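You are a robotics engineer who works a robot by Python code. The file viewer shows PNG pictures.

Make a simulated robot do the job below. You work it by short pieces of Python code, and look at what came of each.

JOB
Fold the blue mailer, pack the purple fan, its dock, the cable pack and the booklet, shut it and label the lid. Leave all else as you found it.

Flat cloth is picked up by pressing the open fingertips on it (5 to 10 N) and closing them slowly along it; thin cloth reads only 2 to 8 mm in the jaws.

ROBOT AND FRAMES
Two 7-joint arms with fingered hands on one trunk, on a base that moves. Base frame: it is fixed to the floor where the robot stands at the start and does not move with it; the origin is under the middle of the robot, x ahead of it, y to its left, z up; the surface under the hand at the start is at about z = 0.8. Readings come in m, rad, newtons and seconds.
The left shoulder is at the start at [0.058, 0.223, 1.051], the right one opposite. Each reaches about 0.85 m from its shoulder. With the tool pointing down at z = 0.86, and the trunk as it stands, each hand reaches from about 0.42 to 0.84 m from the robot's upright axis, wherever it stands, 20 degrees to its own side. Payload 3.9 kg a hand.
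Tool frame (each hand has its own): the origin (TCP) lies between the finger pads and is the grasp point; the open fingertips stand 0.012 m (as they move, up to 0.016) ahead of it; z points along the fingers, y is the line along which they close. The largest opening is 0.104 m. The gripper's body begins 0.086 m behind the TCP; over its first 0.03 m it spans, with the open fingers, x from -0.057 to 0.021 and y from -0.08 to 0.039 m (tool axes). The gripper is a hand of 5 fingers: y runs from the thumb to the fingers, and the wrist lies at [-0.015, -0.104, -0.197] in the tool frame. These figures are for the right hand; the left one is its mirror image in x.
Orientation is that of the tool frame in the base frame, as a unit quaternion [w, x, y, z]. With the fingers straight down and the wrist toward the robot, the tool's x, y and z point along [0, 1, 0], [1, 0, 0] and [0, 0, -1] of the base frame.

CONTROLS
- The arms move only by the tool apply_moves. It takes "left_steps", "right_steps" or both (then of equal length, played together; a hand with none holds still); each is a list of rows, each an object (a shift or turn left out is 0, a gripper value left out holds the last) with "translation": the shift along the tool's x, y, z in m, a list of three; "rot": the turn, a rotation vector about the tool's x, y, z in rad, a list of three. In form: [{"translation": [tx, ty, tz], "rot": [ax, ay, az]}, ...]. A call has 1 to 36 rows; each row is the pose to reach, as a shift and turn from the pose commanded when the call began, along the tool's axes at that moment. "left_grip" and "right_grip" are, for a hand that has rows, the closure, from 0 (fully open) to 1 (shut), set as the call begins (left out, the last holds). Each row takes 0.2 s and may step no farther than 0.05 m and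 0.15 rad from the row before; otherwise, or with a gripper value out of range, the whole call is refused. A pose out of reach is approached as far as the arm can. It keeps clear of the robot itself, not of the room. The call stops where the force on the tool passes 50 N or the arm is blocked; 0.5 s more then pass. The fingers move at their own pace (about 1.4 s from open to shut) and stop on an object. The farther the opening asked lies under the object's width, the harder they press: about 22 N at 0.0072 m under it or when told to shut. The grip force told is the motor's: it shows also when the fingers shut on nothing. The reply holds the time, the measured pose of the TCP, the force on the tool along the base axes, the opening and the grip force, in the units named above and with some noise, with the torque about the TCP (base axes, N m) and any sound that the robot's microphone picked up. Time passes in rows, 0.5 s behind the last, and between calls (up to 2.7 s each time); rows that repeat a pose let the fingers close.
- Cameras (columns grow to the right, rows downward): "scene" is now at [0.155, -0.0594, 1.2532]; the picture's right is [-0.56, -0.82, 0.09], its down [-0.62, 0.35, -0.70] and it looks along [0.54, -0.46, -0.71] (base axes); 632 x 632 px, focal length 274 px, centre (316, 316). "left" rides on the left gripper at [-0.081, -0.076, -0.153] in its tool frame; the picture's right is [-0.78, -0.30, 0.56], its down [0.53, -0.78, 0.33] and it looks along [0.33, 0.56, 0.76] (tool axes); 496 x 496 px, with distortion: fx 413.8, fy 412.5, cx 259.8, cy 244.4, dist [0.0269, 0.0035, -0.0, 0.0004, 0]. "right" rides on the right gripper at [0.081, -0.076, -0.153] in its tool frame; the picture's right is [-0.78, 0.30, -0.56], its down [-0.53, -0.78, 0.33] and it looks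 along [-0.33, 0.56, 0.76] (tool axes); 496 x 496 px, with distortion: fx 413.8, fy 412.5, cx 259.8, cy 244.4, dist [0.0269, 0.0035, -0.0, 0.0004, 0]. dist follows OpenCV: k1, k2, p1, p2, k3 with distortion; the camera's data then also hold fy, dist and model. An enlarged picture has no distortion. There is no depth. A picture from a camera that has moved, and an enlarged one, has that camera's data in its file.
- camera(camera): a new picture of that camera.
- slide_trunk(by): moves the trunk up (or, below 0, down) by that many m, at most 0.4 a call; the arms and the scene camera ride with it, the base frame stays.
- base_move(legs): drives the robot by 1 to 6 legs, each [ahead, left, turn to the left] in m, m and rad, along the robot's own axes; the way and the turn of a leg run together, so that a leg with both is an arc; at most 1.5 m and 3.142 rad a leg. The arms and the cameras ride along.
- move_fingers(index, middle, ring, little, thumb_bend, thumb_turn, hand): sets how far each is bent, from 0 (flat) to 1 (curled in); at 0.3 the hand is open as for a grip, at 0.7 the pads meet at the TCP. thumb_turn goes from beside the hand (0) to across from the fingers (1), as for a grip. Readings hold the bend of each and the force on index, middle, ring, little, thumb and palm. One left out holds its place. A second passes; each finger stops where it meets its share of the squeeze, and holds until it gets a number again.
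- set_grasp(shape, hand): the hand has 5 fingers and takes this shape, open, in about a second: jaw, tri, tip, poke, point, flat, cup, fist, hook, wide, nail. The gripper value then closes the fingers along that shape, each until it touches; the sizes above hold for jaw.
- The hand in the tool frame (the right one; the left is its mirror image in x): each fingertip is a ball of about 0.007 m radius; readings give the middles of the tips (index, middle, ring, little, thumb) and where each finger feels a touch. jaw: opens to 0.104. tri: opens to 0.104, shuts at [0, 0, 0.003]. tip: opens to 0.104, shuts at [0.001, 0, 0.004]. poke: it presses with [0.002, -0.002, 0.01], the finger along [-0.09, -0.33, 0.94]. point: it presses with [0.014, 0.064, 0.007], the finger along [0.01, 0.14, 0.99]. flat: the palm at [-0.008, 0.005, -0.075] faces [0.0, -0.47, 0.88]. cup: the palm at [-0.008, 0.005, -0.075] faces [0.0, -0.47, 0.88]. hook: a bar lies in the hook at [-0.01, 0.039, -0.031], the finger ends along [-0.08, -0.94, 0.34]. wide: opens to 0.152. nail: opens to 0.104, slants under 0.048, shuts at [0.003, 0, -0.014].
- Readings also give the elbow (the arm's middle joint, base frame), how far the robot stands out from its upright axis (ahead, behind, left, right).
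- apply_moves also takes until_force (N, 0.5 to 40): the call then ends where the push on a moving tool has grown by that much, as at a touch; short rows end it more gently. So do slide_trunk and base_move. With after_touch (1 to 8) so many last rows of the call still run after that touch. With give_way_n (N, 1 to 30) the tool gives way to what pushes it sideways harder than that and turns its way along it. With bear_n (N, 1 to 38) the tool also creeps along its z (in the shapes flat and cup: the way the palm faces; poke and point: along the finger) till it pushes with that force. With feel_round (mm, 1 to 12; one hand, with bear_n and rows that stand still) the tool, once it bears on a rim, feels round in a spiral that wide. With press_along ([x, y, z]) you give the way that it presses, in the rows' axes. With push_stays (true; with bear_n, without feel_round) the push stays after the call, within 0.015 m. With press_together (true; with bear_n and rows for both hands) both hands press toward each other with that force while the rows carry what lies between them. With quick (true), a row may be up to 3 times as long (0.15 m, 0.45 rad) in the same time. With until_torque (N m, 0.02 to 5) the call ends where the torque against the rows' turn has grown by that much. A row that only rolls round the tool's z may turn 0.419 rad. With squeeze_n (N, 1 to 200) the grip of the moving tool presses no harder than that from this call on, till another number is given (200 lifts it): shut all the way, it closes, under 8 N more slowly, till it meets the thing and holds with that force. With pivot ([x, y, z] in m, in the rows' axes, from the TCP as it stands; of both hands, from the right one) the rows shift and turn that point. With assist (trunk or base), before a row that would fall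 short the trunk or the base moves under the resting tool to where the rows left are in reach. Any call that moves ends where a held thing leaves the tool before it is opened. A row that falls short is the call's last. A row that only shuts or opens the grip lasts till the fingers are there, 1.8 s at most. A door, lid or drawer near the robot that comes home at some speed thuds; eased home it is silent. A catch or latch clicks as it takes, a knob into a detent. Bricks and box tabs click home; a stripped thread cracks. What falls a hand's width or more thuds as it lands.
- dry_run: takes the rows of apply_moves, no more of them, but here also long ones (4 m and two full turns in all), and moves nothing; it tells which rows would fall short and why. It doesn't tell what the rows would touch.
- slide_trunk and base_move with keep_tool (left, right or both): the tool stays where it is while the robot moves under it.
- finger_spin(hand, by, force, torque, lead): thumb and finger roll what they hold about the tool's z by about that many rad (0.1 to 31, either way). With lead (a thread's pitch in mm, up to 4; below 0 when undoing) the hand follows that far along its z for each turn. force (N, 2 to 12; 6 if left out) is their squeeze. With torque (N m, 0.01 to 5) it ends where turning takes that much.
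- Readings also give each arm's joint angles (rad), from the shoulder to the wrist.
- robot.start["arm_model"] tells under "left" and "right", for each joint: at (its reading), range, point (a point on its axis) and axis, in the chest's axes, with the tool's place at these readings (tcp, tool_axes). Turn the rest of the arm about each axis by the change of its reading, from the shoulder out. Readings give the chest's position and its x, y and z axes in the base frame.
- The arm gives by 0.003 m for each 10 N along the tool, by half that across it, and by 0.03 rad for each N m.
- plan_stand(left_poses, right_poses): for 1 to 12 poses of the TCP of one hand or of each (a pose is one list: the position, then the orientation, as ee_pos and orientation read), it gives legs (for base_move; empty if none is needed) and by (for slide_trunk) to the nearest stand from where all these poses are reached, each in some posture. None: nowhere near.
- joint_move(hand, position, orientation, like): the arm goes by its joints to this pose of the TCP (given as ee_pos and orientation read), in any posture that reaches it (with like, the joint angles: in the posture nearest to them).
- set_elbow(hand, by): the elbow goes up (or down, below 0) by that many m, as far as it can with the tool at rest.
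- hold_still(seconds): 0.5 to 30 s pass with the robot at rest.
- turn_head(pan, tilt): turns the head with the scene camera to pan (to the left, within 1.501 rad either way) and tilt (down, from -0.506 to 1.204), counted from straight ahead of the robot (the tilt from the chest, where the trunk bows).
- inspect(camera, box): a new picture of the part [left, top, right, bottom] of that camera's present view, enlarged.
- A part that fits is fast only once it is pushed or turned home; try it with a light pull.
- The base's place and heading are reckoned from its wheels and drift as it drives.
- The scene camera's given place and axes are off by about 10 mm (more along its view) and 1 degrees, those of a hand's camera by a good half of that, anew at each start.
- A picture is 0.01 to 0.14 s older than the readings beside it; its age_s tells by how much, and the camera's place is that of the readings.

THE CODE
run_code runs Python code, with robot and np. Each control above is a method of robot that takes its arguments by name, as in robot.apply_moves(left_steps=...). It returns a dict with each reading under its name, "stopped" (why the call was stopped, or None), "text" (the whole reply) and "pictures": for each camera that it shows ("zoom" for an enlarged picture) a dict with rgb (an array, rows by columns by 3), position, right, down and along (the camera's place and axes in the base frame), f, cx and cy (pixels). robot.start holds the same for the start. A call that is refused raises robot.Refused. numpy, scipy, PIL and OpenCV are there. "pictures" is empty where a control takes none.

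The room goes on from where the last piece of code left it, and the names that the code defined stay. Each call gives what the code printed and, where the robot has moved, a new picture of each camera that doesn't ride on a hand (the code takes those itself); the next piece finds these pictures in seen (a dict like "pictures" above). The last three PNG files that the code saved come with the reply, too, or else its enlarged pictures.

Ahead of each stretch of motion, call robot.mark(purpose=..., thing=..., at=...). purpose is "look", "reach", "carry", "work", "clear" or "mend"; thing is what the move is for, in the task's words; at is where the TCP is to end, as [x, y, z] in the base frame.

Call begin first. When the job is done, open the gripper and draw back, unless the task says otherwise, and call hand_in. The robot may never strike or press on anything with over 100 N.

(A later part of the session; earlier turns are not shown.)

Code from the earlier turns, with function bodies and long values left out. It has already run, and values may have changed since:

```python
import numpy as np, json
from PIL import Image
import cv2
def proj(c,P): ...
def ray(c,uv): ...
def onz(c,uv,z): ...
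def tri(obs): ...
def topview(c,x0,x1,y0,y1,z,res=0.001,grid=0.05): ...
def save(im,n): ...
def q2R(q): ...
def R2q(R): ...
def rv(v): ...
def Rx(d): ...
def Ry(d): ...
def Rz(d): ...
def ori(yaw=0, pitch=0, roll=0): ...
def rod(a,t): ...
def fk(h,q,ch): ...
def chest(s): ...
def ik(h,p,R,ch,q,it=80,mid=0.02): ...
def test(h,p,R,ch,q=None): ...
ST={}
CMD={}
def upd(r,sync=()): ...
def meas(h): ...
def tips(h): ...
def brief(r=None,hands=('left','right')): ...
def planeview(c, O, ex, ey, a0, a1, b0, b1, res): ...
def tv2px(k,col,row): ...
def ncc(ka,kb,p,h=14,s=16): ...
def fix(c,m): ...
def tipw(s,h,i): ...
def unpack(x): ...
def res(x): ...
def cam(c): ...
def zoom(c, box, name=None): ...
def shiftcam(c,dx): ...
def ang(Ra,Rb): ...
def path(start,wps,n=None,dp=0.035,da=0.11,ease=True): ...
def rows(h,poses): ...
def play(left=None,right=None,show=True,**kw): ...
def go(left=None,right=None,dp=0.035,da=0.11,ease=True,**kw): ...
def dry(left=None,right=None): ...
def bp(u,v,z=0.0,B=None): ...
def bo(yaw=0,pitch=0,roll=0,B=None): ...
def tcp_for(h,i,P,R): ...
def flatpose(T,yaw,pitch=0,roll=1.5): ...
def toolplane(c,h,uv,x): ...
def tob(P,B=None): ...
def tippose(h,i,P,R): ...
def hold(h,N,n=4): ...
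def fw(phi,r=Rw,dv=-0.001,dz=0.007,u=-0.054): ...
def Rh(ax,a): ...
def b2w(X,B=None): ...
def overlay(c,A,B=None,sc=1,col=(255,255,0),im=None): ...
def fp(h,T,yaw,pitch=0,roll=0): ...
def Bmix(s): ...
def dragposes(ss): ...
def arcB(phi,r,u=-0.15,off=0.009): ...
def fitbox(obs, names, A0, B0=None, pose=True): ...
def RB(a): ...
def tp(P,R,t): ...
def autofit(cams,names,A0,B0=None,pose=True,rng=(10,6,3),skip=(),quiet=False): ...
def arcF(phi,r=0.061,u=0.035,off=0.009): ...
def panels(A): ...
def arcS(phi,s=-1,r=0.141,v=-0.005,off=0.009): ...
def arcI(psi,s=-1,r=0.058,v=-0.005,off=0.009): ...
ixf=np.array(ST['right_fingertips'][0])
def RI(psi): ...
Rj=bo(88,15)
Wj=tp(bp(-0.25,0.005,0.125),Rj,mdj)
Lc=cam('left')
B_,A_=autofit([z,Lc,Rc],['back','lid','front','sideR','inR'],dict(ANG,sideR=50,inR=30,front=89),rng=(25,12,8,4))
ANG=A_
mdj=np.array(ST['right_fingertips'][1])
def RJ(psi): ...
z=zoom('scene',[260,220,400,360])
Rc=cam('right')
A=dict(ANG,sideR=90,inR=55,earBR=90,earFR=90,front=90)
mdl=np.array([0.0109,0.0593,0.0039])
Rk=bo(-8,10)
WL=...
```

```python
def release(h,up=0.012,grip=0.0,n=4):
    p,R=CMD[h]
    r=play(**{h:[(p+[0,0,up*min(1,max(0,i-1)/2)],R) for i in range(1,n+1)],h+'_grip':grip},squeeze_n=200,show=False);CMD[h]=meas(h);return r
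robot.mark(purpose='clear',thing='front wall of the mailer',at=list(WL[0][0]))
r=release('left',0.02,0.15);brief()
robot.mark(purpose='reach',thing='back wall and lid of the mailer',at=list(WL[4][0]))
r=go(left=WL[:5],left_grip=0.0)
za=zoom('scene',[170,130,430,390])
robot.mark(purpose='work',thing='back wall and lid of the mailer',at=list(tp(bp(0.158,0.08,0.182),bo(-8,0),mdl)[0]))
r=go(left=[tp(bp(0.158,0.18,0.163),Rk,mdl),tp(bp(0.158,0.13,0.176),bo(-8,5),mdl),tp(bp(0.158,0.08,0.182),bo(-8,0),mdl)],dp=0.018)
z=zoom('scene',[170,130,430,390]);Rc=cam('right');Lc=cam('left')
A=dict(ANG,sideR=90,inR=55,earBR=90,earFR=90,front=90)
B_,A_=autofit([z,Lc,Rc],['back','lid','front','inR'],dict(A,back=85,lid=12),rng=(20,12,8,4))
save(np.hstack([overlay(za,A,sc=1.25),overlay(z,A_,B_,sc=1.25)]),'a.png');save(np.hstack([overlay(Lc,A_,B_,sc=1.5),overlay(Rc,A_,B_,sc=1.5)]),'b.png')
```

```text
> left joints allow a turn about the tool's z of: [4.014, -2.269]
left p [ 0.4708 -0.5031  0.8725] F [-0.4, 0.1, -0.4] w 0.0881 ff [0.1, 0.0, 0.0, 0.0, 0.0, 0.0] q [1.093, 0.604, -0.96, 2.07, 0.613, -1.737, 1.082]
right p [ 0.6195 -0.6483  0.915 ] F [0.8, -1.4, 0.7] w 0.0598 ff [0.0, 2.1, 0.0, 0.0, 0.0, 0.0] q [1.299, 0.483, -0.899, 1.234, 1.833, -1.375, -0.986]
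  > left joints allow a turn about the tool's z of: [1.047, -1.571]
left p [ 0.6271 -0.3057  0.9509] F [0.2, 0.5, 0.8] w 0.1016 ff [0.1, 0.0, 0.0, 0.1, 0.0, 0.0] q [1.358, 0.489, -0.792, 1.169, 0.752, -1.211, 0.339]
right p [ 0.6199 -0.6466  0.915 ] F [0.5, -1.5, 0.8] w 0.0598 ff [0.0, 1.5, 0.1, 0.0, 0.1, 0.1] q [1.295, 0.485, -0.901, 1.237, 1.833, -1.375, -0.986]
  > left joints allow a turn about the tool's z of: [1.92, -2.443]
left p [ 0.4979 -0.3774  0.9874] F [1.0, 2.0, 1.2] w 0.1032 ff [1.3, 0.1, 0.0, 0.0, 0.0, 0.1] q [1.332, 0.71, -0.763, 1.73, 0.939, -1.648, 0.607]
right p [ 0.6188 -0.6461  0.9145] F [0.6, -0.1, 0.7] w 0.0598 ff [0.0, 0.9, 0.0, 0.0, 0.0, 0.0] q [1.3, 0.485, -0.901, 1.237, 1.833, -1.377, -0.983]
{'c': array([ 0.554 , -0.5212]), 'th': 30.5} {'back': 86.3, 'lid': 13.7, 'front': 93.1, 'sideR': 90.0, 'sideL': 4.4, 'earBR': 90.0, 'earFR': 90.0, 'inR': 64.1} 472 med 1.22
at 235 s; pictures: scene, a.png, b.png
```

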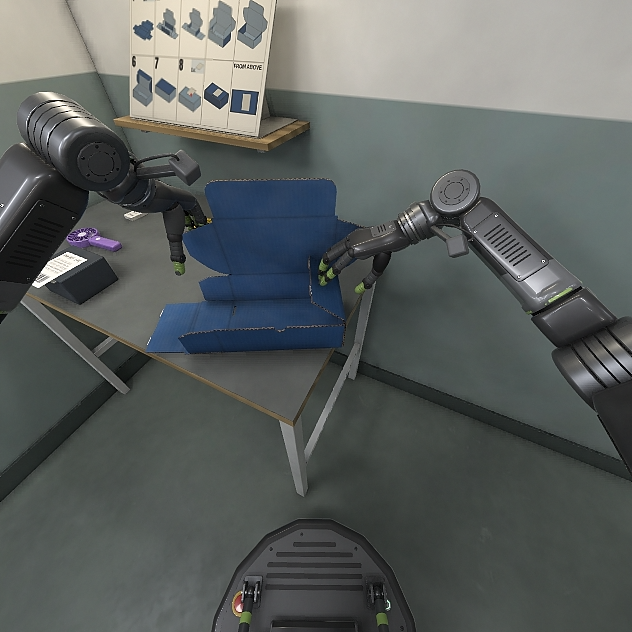

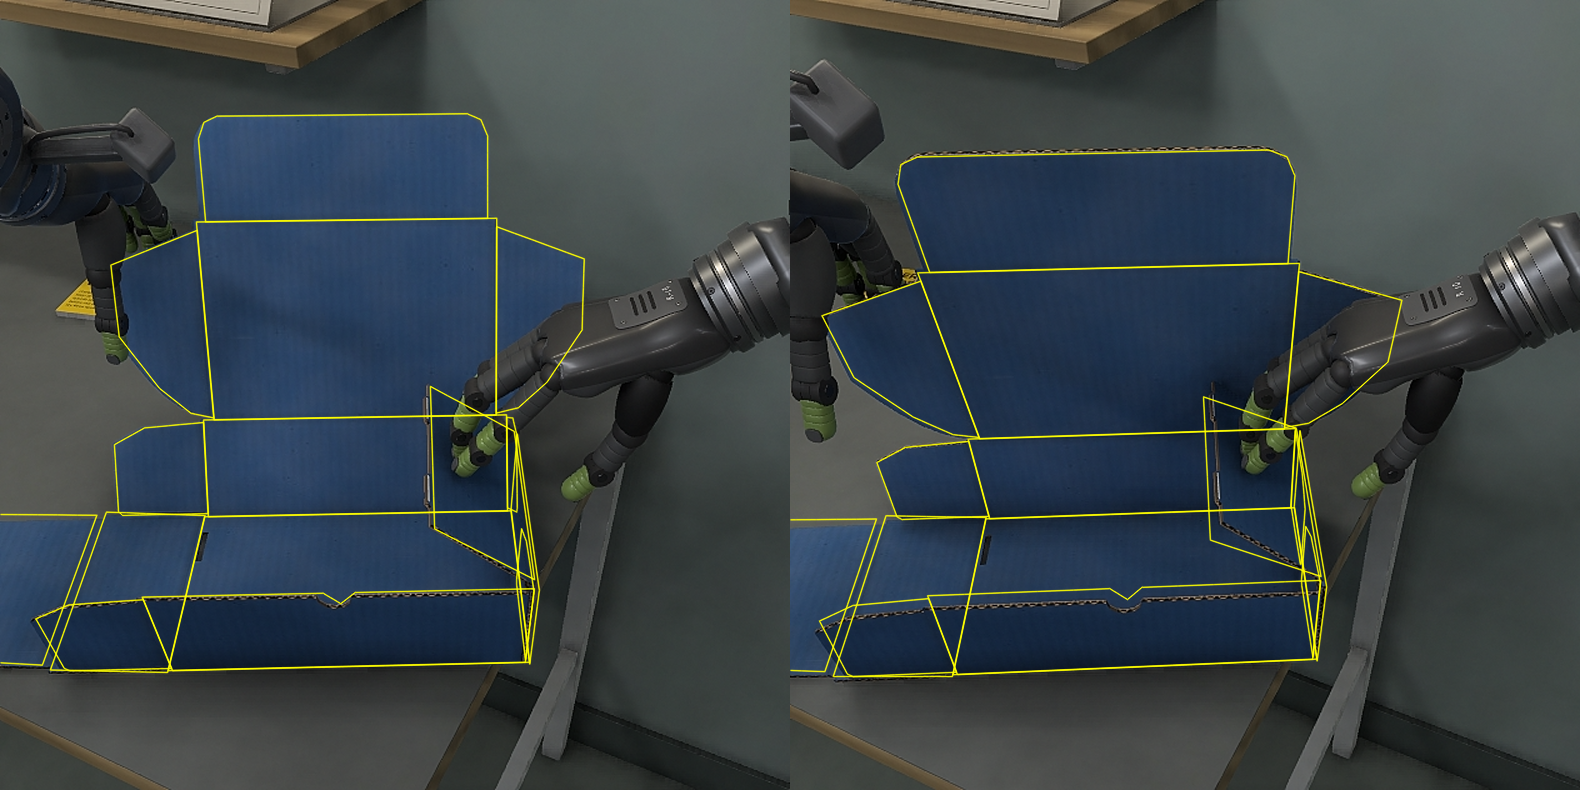

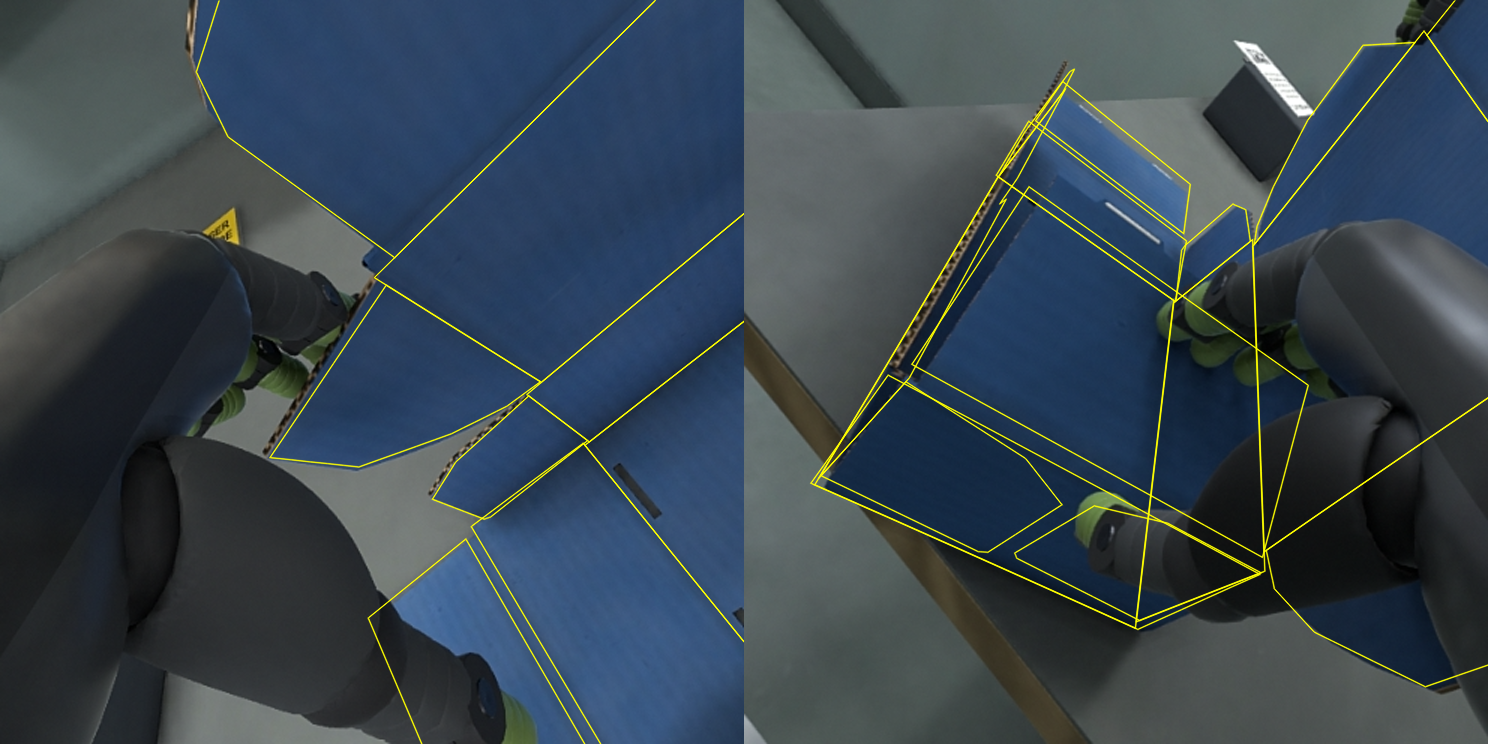

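```python
BOX=B_;ANG=dict(A_,front=86);evv=bp(0,1)-bp(0,0);euu=bp(1,0)-bp(0,0)
robot.mark(purpose='work',thing='right inner wall of the mailer',at=list(tp(arcI(100,v=0.005),RJ(100),mdj)[0]))
r=play(right=[tp(arcI(a,v=0.004,r=0.059),RJ(a),mdj) for a in (63,72,82,92,100)])
r=upd(robot.move_fingers(thumb_bend=0.76,hand='right'));brief()
print(ST.get('right_touch'),tob(tips('right')),ST['right_fingertips'])
z=zoom('scene',[260,220,400,360]);Rc=cam('right');z2=zoom('scene',[140,160,400,420]);Lc=cam('left')
B_,A_=autofit([z2,Lc,Rc],['back','lid'],dict(ANG,inR=100),rng=(12,8,4))
save(np.hstack([z['rgb'],overlay(z2,A_,B_)]),'a.png');save(overlay(Rc,A_,B_,sc=1.5),'b.png')
```

```text
> right joints allow a turn about the tool's z of: [3.84, -0.873]
left p [ 0.4988 -0.3771  0.986 ] F [-0.4, -0.4, 0.3] w 0.104 ff [0.4, 0.0, 0.0, 0.0, 0.0, 0.0] q [1.328, 0.71, -0.764, 1.73, 0.937, -1.644, 0.606]
right p [ 0.6103 -0.6283  0.8835] F [-0.1, -0.1, 1.3] w 0.0598 ff [0.1, 1.5, 0.1, 0.1, 0.0, 0.1] q [1.354, 0.398, -1.03, 1.189, 1.721, -1.393, -0.955]
left p [ 0.4987 -0.3771  0.9862] F [-0.3, 0.3, -0.4] w 0.1016 ff [0.2, 0.0, 0.0, 0.0, 0.1, 0.1] q [1.328, 0.71, -0.764, 1.73, 0.937, -1.644, 0.606]
right p [ 0.6103 -0.6284  0.884 ] F [0.3, -0.4, 2.3] w 0.0362 ff [0.1, 1.8, 0.1, 0.0, 0.1, 0.1] q [1.354, 0.4, -1.028, 1.189, 1.721, -1.393, -0.955]
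[None, [-0.0111, 0.0646, 0.0111], None, None, None] [[-0.0621 -0.0114  0.083 ]
 [-0.0598  0.0057  0.0814]
 [-0.0617  0.021   0.0858]
 [-0.0663  0.0373  0.105 ]
 [-0.1134 -0.0106  0.0857]] [[0.0057, 0.0588, 0.0032], [-0.0114, 0.061, 0.0049], [-0.0266, 0.0595, 0.0003], [-0.0429, 0.0566, -0.0193], [0.0048, 0.0079, -0.0038]]
{'c': array([ 0.5463, -0.5114]), 'th': 30.85} {'back': 87.5, 'lid': 11.9, 'front': 86.0, 'sideR': 90.0, 'sideL': 4.4, 'earBR': 90.0, 'earFR': 90.0, 'inR': 100.0} 320 med 1.04
at 238 s; pictures: scene, a.png, b.png
```

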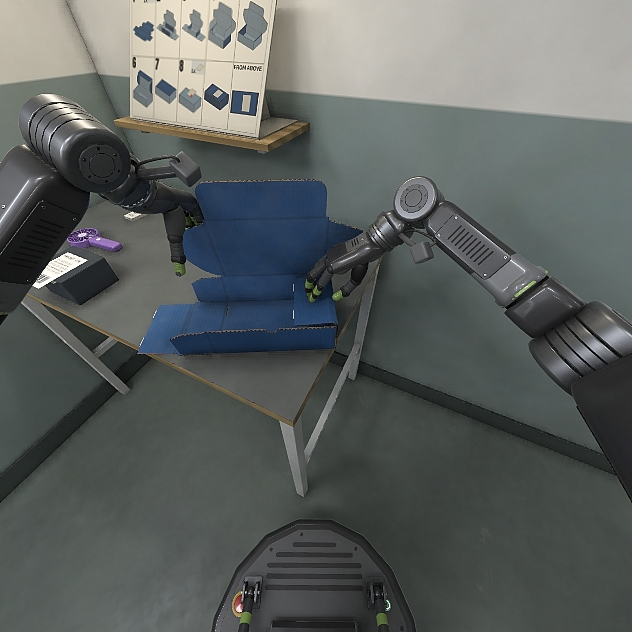

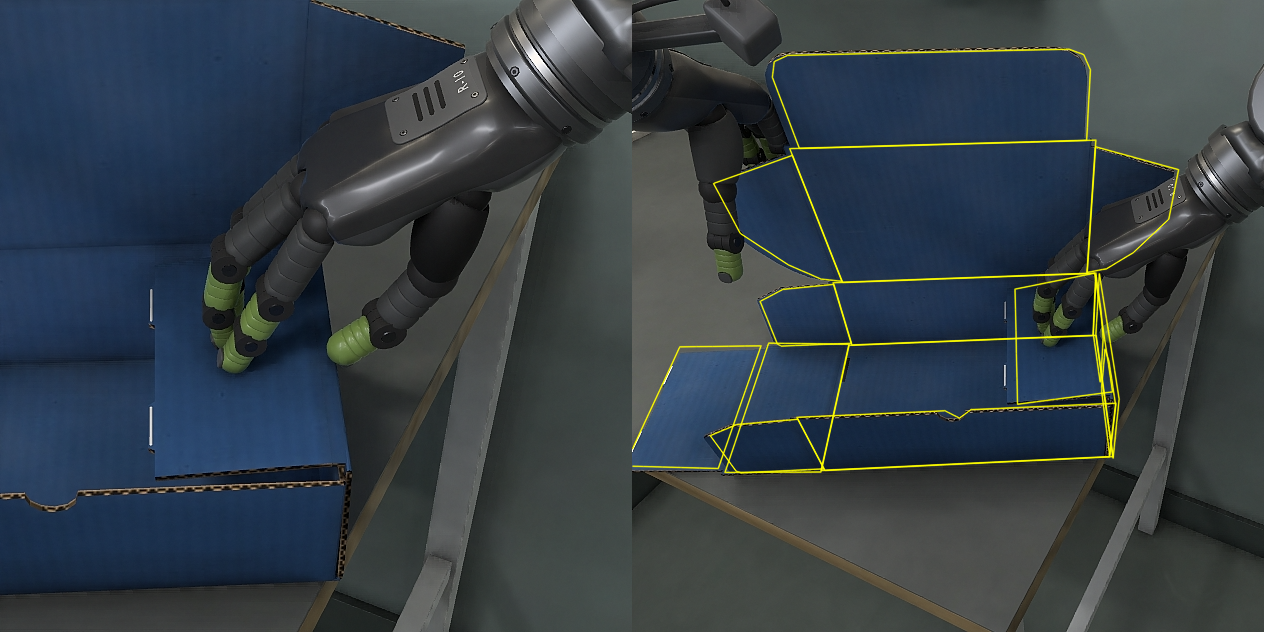

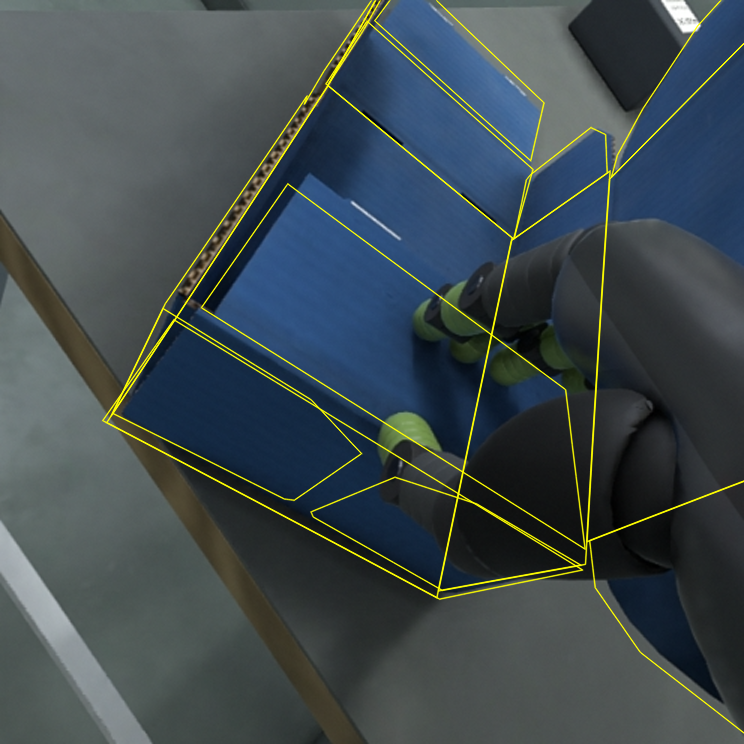

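```python
BOX=dict(c=B_['c'].copy(),th=float(B_['th'])); ANG=dict(A_)
cs=cam('scene');cr=cam('right');cl=cam('left')
save(overlay(cs,ANG,BOX,2),'s'); save(overlay(cr,ANG,BOX,2),'r'); save(overlay(cl,ANG,BOX,2),'l')
brief()
```

```text
Traceback (most recent call last):
  File "code82", line 4, in <module>
    save(overlay(cs,ANG,BOX,2),'s'); save(overlay(cr,ANG,BOX,2),'r'); save(overlay(cl,ANG,BOX,2),'l')
    ~~~~^^^^^^^^^^^^^^^^^^^^^^^^^^^
  File "code5", line 42, in save
    def save(im,n): Image.fromarray(im).save(n)
                    ~~~~~~~~~~~~~~~~~~~~~~~~^^^
ValueError: unknown file extension:
at 238 s; pictures: none, as the robot has not moved
```

```python
_save0=save
def save(im,n): Image.fromarray(np.ascontiguousarray(im)).save(n if n.endswith('.png') else n+'.png')
cs=cam('scene');cr=cam('right');cl=cam('left')
save(overlay(cs,ANG,BOX,2),'s'); save(overlay(cr,ANG,BOX,2),'r'); save(overlay(cl,ANG,BOX,2),'l')
brief()
print(ST.keys())
```

```text
left p [ 0.4987 -0.3771  0.9862] F [-0.3, 0.3, -0.4] w 0.1016 ff [0.2, 0.0, 0.0, 0.0, 0.1, 0.1] q [1.328, 0.71, -0.764, 1.73, 0.937, -1.644, 0.606]
right p [ 0.6103 -0.6284  0.884 ] F [0.3, -0.4, 2.3] w 0.0362 ff [0.1, 1.8, 0.1, 0.0, 0.1, 0.1] q [1.354, 0.4, -1.028, 1.189, 1.721, -1.393, -0.955]
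dict_keys(['stopped', 'text', 't', 'left_ee_pos', 'left_orientation', 'left_force', 'left_ft_torque', 'left_gripper_width', 'left_grasp_force', 'left_shape', 'left_bend', 'left_finger forces', 'left_fingertips', 'left_joint angles', 'left_elbow', 'right_ee_pos', 'right_orientation', 'right_force', 'right_ft_torque', 'right_gripper_width', 'right_grasp_force', 'right_shape', 'right_bend', 'right_finger forces', 'right_fingertips', 'right_joint angles', 'right_elbow', 'trunk travel left (down, up)', 'robot x, y, heading', 'stands out', 'chest position', 'chest axes', 'head pan, tilt', "left joints allow a turn about the tool's z of", "right joints allow a turn about the tool's z of", 'left_touch', 'stopped in row 5 (left hand)', 'stopped in row 8 (left hand)', 'right_touch', 'stopped in row 6 (right hand)', 'left_mean force', 'left_still pressing with', 'right_mean force', 'stopped in row 3 (right hand)', 'stopped in row 8 (right hand)', 'stopped in row 4 (right hand)', 'stopped in row 4 (left hand)', 'stopped in row 7 (right hand)', 'stopped in row 7 (left hand)'])
at 238 s; pictures: s.png, r.png, l.png
```

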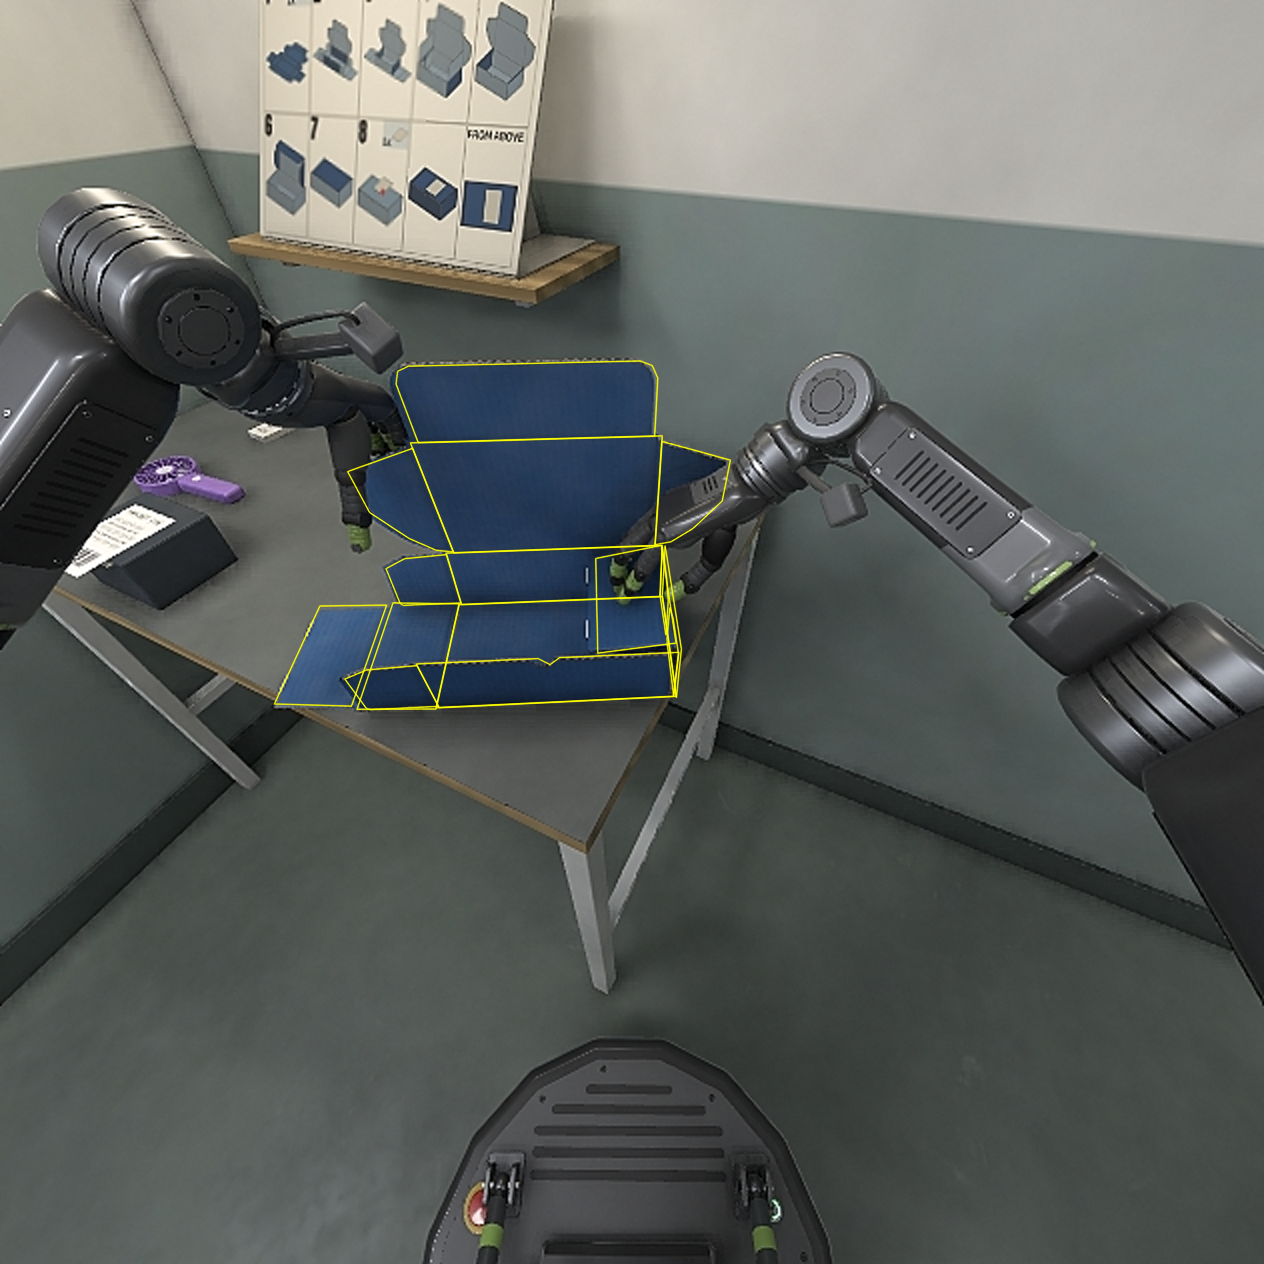

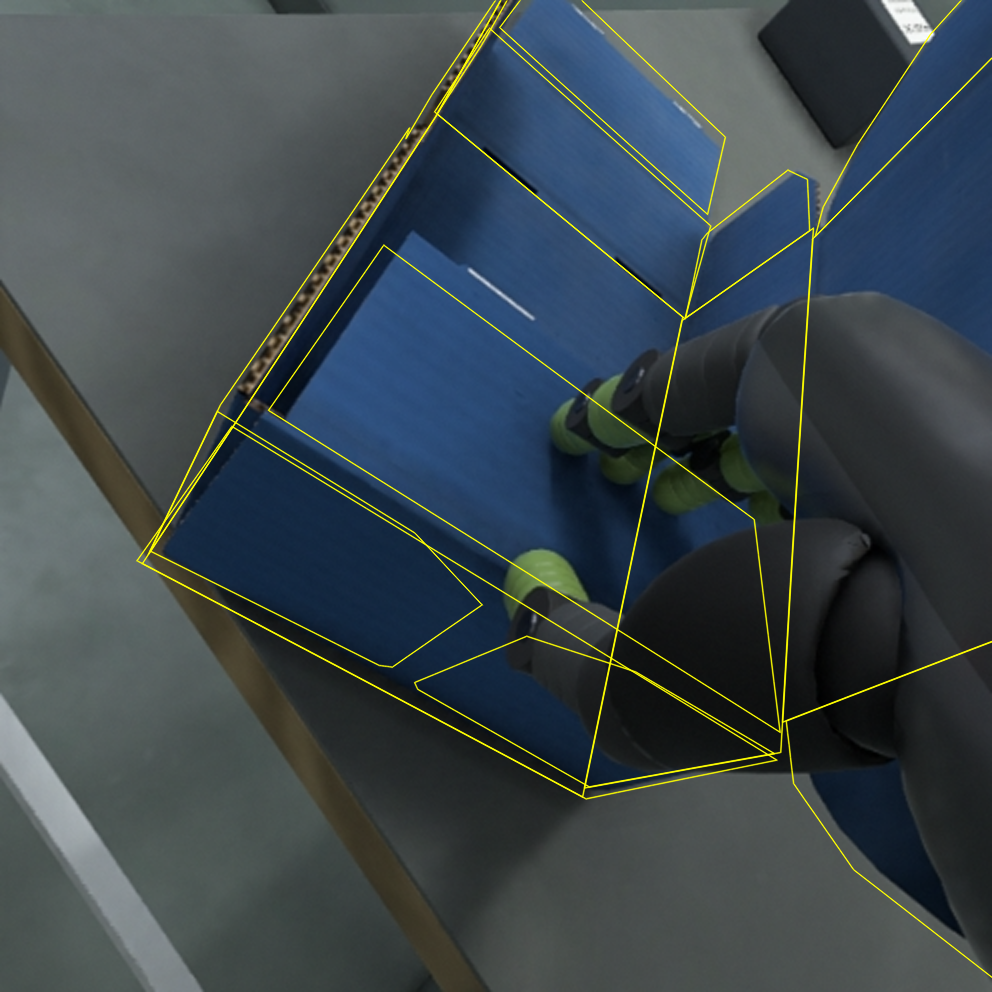

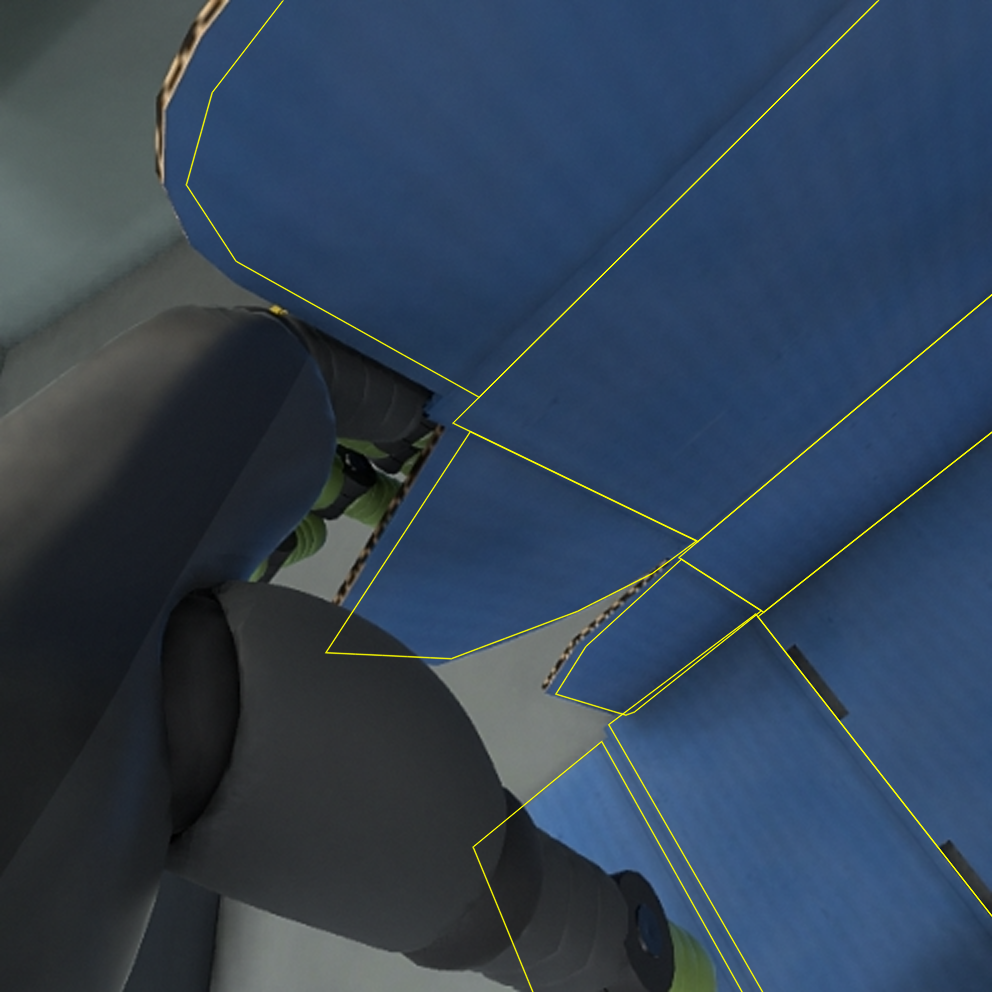

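```python
r=robot.camera(camera='right');print([k for k in r if k!='pictures']);print(r['text'][:1500])
print(ST['right_bend'],ST['right_fingertips'])
print(tob(tips('right')))
save(cv2.resize(cr['rgb'],None,fx=2,fy=2,interpolation=cv2.INTER_CUBIC),'r')
z=zoom('scene',[270,240,370,340],'z')
```

```text
['stopped', 'text', 'taken']
taken
[0.3, 0.29, 0.3, 0.3, 0.79, 1.0] [[0.0057, 0.0588, 0.0032], [-0.0114, 0.061, 0.0049], [-0.0266, 0.0595, 0.0003], [-0.0429, 0.0566, -0.0193], [0.0048, 0.0079, -0.0038]]
[[-0.0744 -0.0102  0.083 ]
 [-0.0722  0.0069  0.0814]
 [-0.0742  0.0221  0.0858]
 [-0.0789  0.0384  0.105 ]
 [-0.1257 -0.0098  0.0857]]
at 238 s; pictures: r.png, z.png
```

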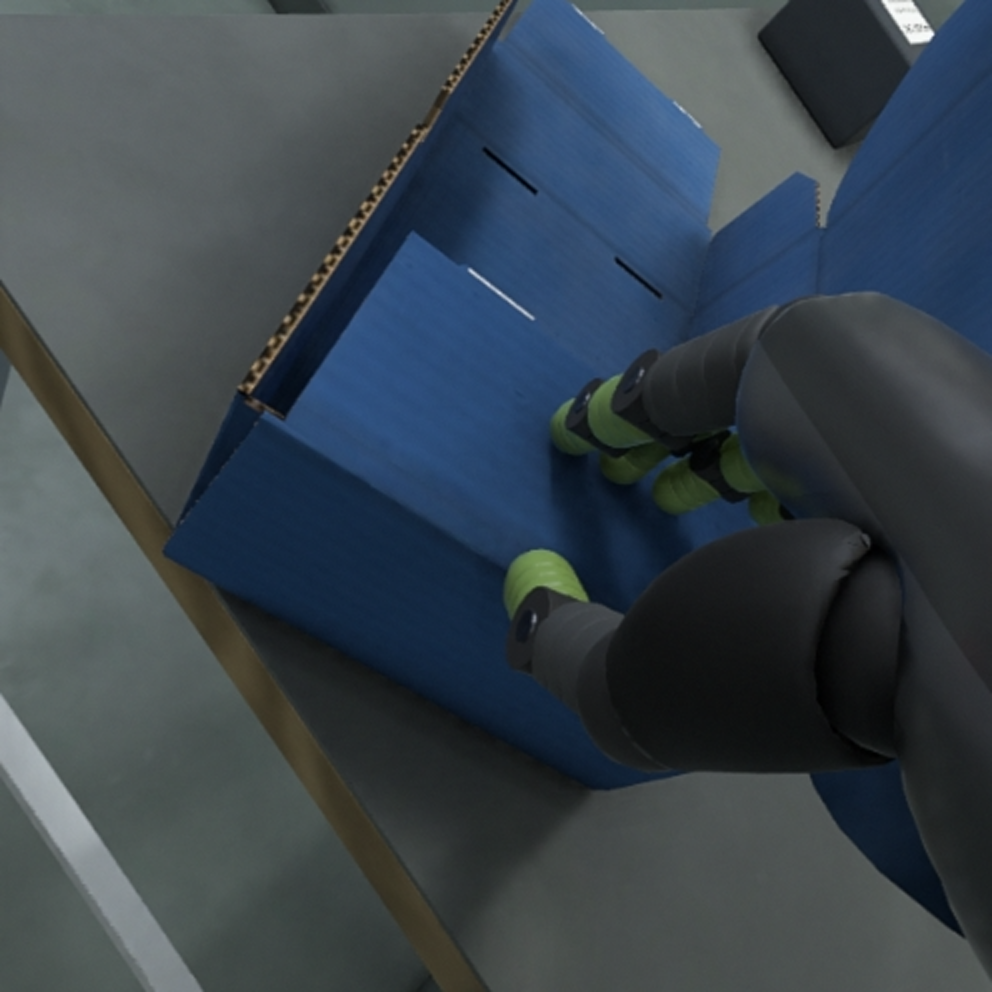

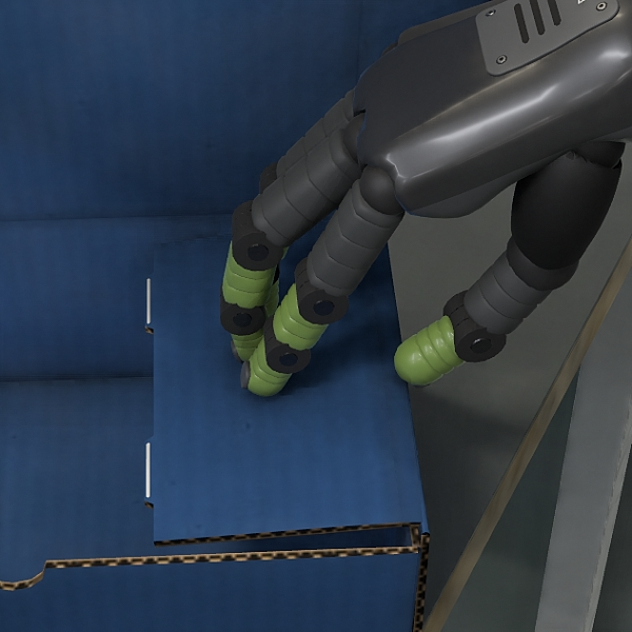

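```python
thb=np.array(ST['right_fingertips'][4]);Rr=bo(90,2)
W=[tp(bp(-0.136,-0.010,0.084),CMD['right'][1],thb),tp(bp(-0.140,-0.010,0.072),Rr,thb),tp(bp(-0.1385,-0.010,0.055),Rr,thb),tp(bp(-0.138,-0.010,0.040),Rr,thb)]
robot.mark(purpose='work',thing='blue mailer, right inner wall',at=[float(x) for x in W[-1][0]])
r=go(right=W,dp=0.01)
print(ST['right_bend'],tob(tips('right')),ST.get('right_touch'))
cr=cam('right');save(cv2.resize(cr['rgb'],None,fx=2,fy=2,interpolation=cv2.INTER_CUBIC),'r')
z=zoom('scene',[270,240,370,360],'z')
```

```text
> right joints allow a turn about the tool's z of: [3.84, -0.873]
left p [ 0.4986 -0.377   0.9861] F [0.2, 0.3, -0.9] w 0.1019 ff [0.1, 0.0, 0.1, 0.1, 0.0, 0.1] q [1.328, 0.71, -0.764, 1.73, 0.937, -1.644, 0.606]
right p [ 0.617  -0.6354  0.8402] F [0.0, 0.9, 3.1] w 0.0422 ff [1.7, 0.8, 0.0, 0.1, 0.0, 0.1] q [1.304, 0.393, -1.051, 1.155, 1.674, -1.372, -1.019]
[0.29, 0.29, 0.3, 0.3, 0.8, 1.0] [[-0.0826 -0.0094  0.0373]
 [-0.0816  0.0083  0.0348]
 [-0.0832  0.0235  0.0393]
 [-0.0868  0.0398  0.0588]
 [-0.1394 -0.0066  0.039 ]] [[0.0065, 0.0544, 0.0047], [-0.0112, 0.0558, 0.0072], None, None, None]
at 240 s; pictures: scene, r.png, z.png
```

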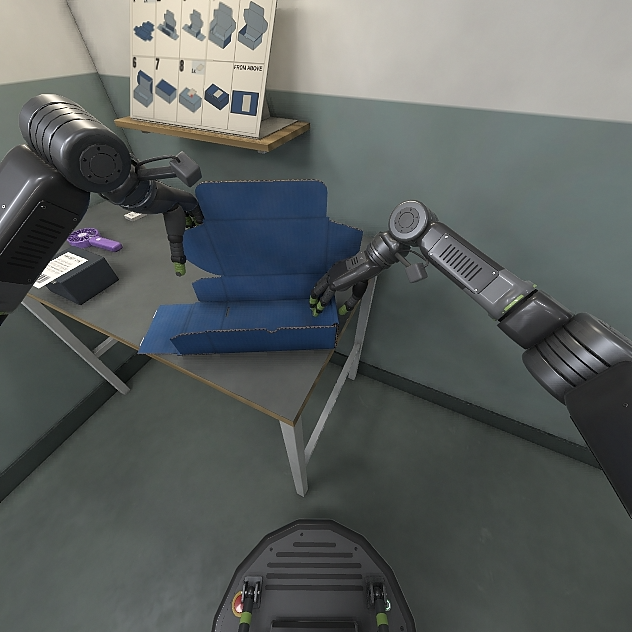

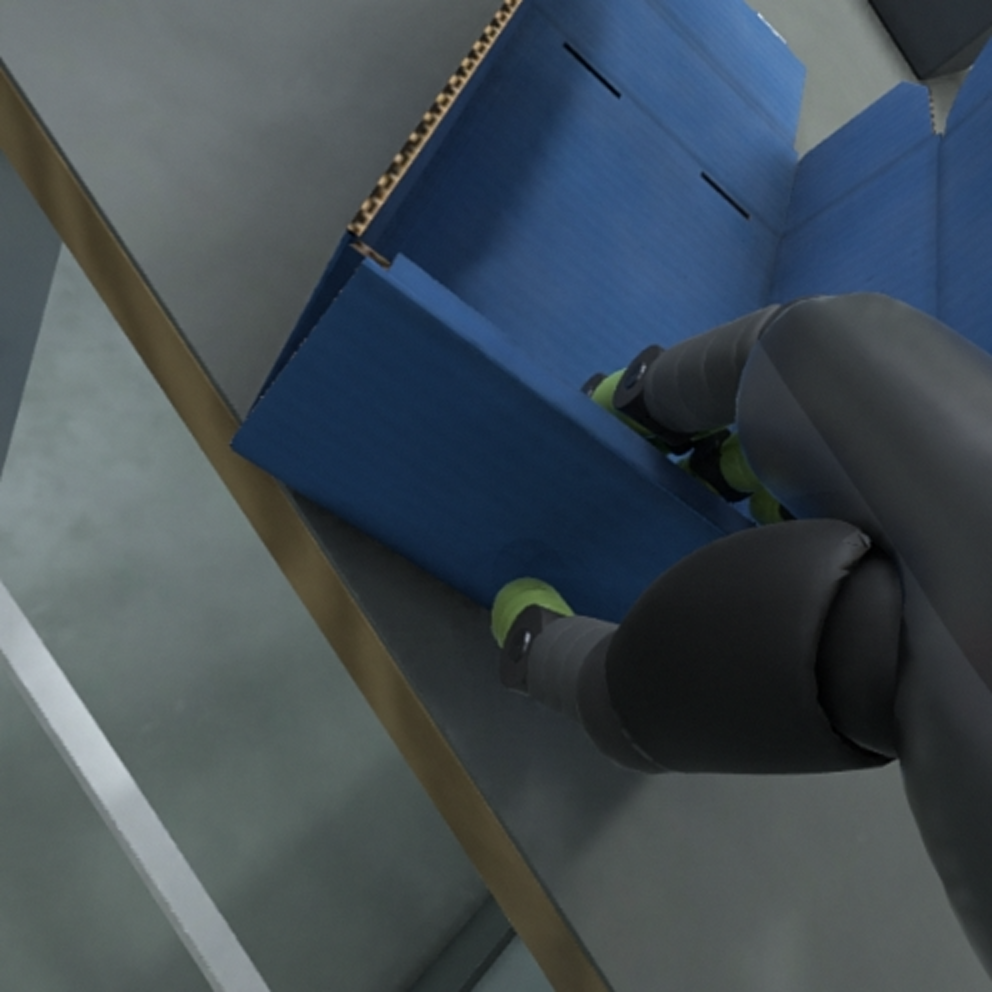

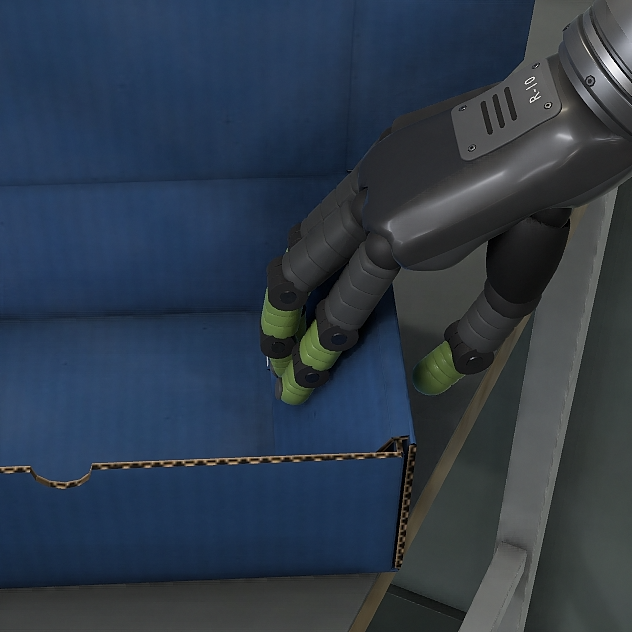

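```python
robot.mark(purpose='work',thing='blue mailer, right inner wall',at=[float(x) for x in CMD['right'][0]])
r=upd(robot.move_fingers(hand='right',index=0.64,middle=0.64,ring=0.64));brief(r)
print(ST['right_bend'],tob(tips('right')),ST.get('right_touch'))
cr=cam('right');save(cv2.resize(cr['rgb'],None,fx=2,fy=2,interpolation=cv2.INTER_CUBIC),'r')
z=zoom('scene',[270,250,370,360],'z')
```

```text
left p [ 0.4988 -0.377   0.9861] F [0.3, 0.7, -0.1] w 0.1014 ff [0.3, 0.0, 0.0, 0.0, 0.0, 0.0] q [1.328, 0.71, -0.764, 1.73, 0.937, -1.644, 0.606]
right p [ 0.6176 -0.6364  0.8394] F [-0.6, -0.4, 0.2] w 0.0452 ff [0.0, 0.1, 6.6, 0.0, 6.8, 0.0] q [1.304, 0.396, -1.052, 1.162, 1.67, -1.375, -1.019]
[0.31, 0.39, 0.51, 0.3, 0.74, 1.0] [[-0.0846 -0.0094  0.0356]
 [-0.0967  0.0076  0.0326]
 [-0.1124  0.0251  0.0341]
 [-0.0879  0.0402  0.0575]
 [-0.1451 -0.0065  0.038 ]] [None, None, [-0.0289, 0.0261, 0.0037], None, [0.0042, 0.0041, -0.0011]]
at 242 s; pictures: scene, r.png, z.png
```

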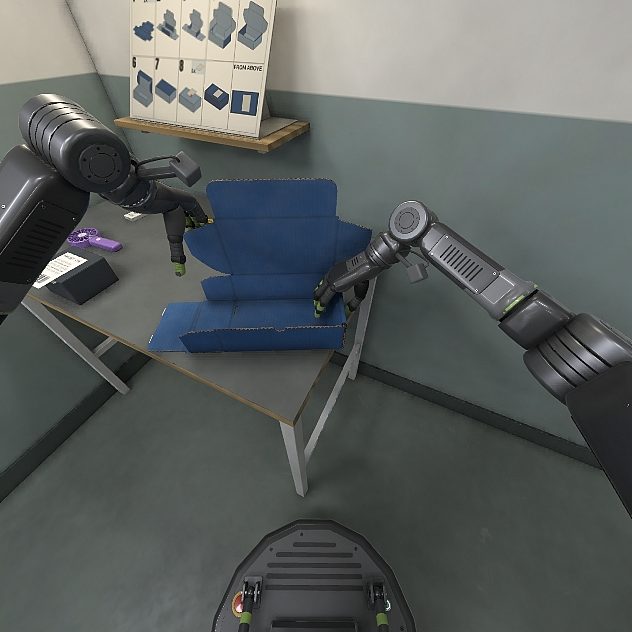

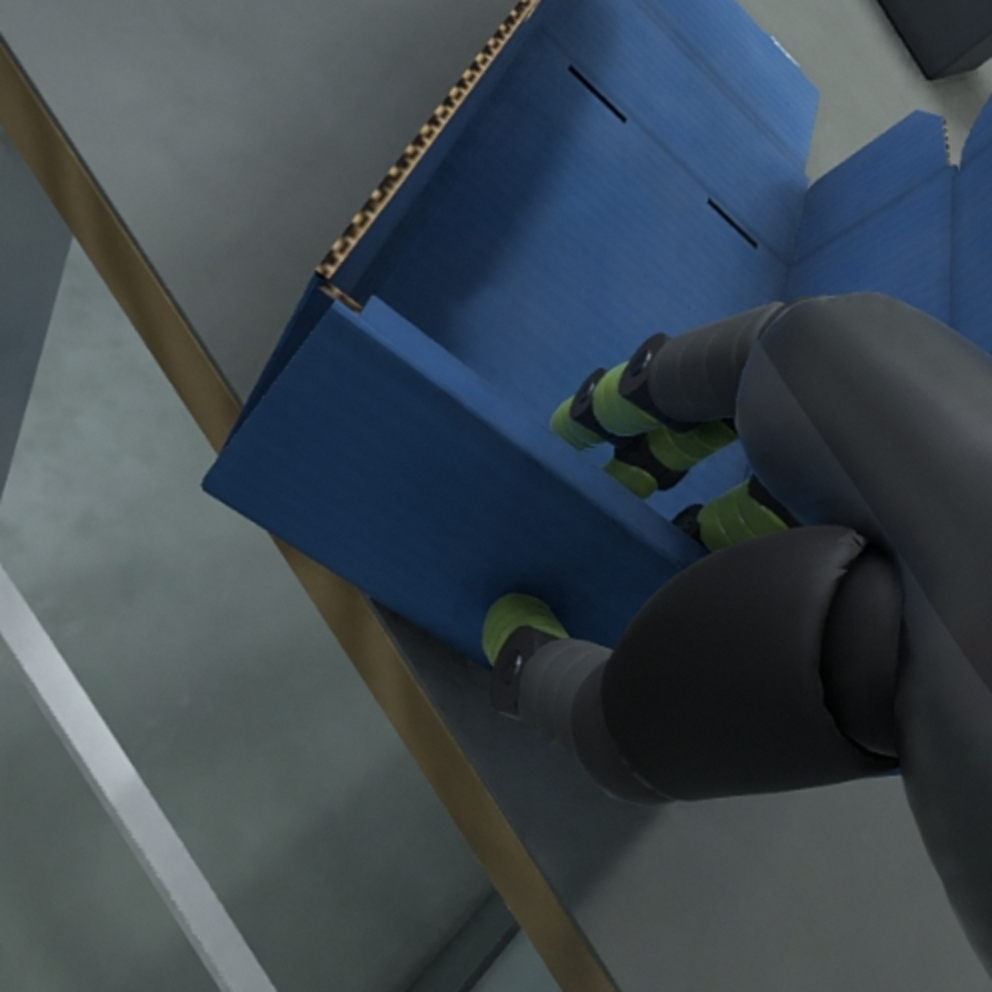

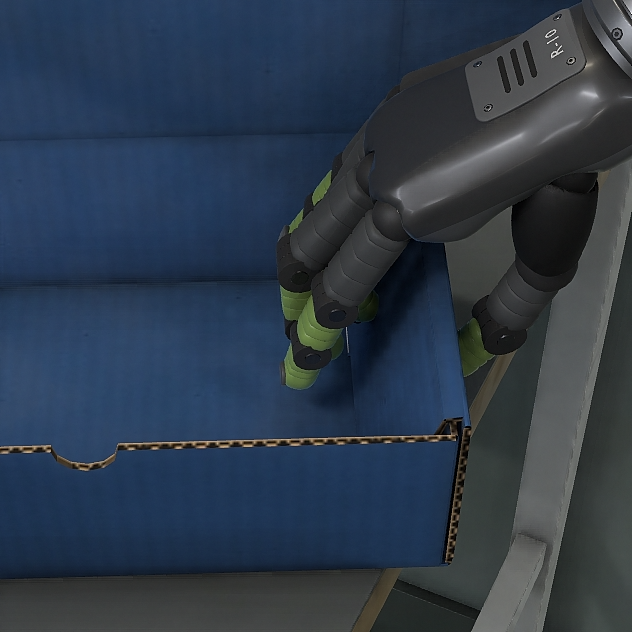

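```python
print(r['text'])
cs=cam('scene');cl=cam('left')
A0=dict(ANG);A0['inR']=170
B0=dict(BOX);B0['c']=BOX['c']+0.013*np.array([np.sin(np.radians(31)),-np.cos(np.radians(31))])
B_,A_=autofit([cs,cr,cl],['back','lid','front','sideL'],A0,B0)
z=zoom('scene',[305,290,355,340],'z')
save(overlay(cr,A_,B_,2),'r');save(overlay(cl,A_,B_,2),'l')
print(tob(tips('right'),B_))
```

```text
t: 241.6
left_ee_pos: [0.4988, -0.377, 0.9861]
left_orientation: [0.002, 0.563, 0.826, -0.002]
left_force: [0.3, 0.7, -0.1]
left_mean force: [0.33, 0.04, 0.11]
left_ft_torque: [0.04, 0.06, -0.01]
left_gripper_width: 0.1014
left_grasp_force: 0.0
left_shape: jaw
left_bend: [0.32, 0.3, 0.3, 0.33, 0.3, 0.97]
left_finger forces: [0.3, 0.0, 0.0, 0.0, 0.0, 0.0]
left_fingertips: [[-0.0065, 0.0577, 0.0033], [0.0112, 0.0586, 0.0033], [0.0281, 0.0585, 0.0003], [0.0408, 0.054, -0.0176], [-0.0004, -0.0597, 0.0022]]
left_touch: [[-0.0092, 0.0431, -0.027], -, -, -, -]
left_joint angles: [1.328, 0.71, -0.764, 1.73, 0.937, -1.644, 0.606]
left_elbow: [0.148, -0.3296, 1.0247]
right_ee_pos: [0.6176, -0.6364, 0.8394]
right_orientation: [-0.004, -0.27, 0.963, 0.015]
right_force: [-0.6, -0.4, 0.2]
right_mean force: [-0.77, 0.08, 0.78]
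right_ft_torque: [0.04, -0.03, 0.24]
right_gripper_width: 0.0452
right_grasp_force: 6.7
right_shape: fingers
right_bend: [0.31, 0.39, 0.51, 0.3, 0.74, 1.0]
right_finger forces: [0.0, 0.1, 6.6, 0.0, 6.8, 0.0]
right_fingertips: [[0.006, 0.0593, 0.0028], [-0.0109, 0.047, 0.0055], [-0.0283, 0.0312, 0.0035], [-0.0436, 0.0563, -0.0191], [0.0036, -0.0011, -0.0014]]
right_touch: [-, -, [-0.0289, 0.0261, 0.0037], -, [0.0042, 0.0041, -0.0011]]
right_joint angles: [1.304, 0.396, -1.052, 1.162, 1.67, -1.375, -1.019]
right_elbow: [0.5322, -0.9866, 0.9902]
trunk travel left (down, up): [-0.216, 0.175]
robot x, y, heading: [0.0864, -0.8412, 0.474]
stands out: [0.653, 0.408, 0.508, 0.413]
chest position: [0.09, -0.8366, 1.1006]
chest axes: [[0.8847, 0.4522, -0.1131], [-0.4552, 0.8904, -0.0006], [0.1005, 0.052, 0.9936]]
head pan, tilt: [0.0, 0.719]
{'c': array([ 0.5551, -0.5211]), 'th': 29.57} {'back': 88.3, 'lid': 11.0, 'front': 86.4, 'sideR': 90.0, 'sideL': 0.6, 'earBR': 90.0, 'earFR': 90.0, 'inR': 170.0} 404 med 0.52
[[-0.072  -0.0104  0.0356]
 [-0.0837  0.0069  0.0326]
 [-0.099   0.0248  0.0341]
 [-0.0741  0.0393  0.0575]
 [-0.1324 -0.0061  0.038 ]]
at 242 s; pictures: z.png, r.png, l.png
```

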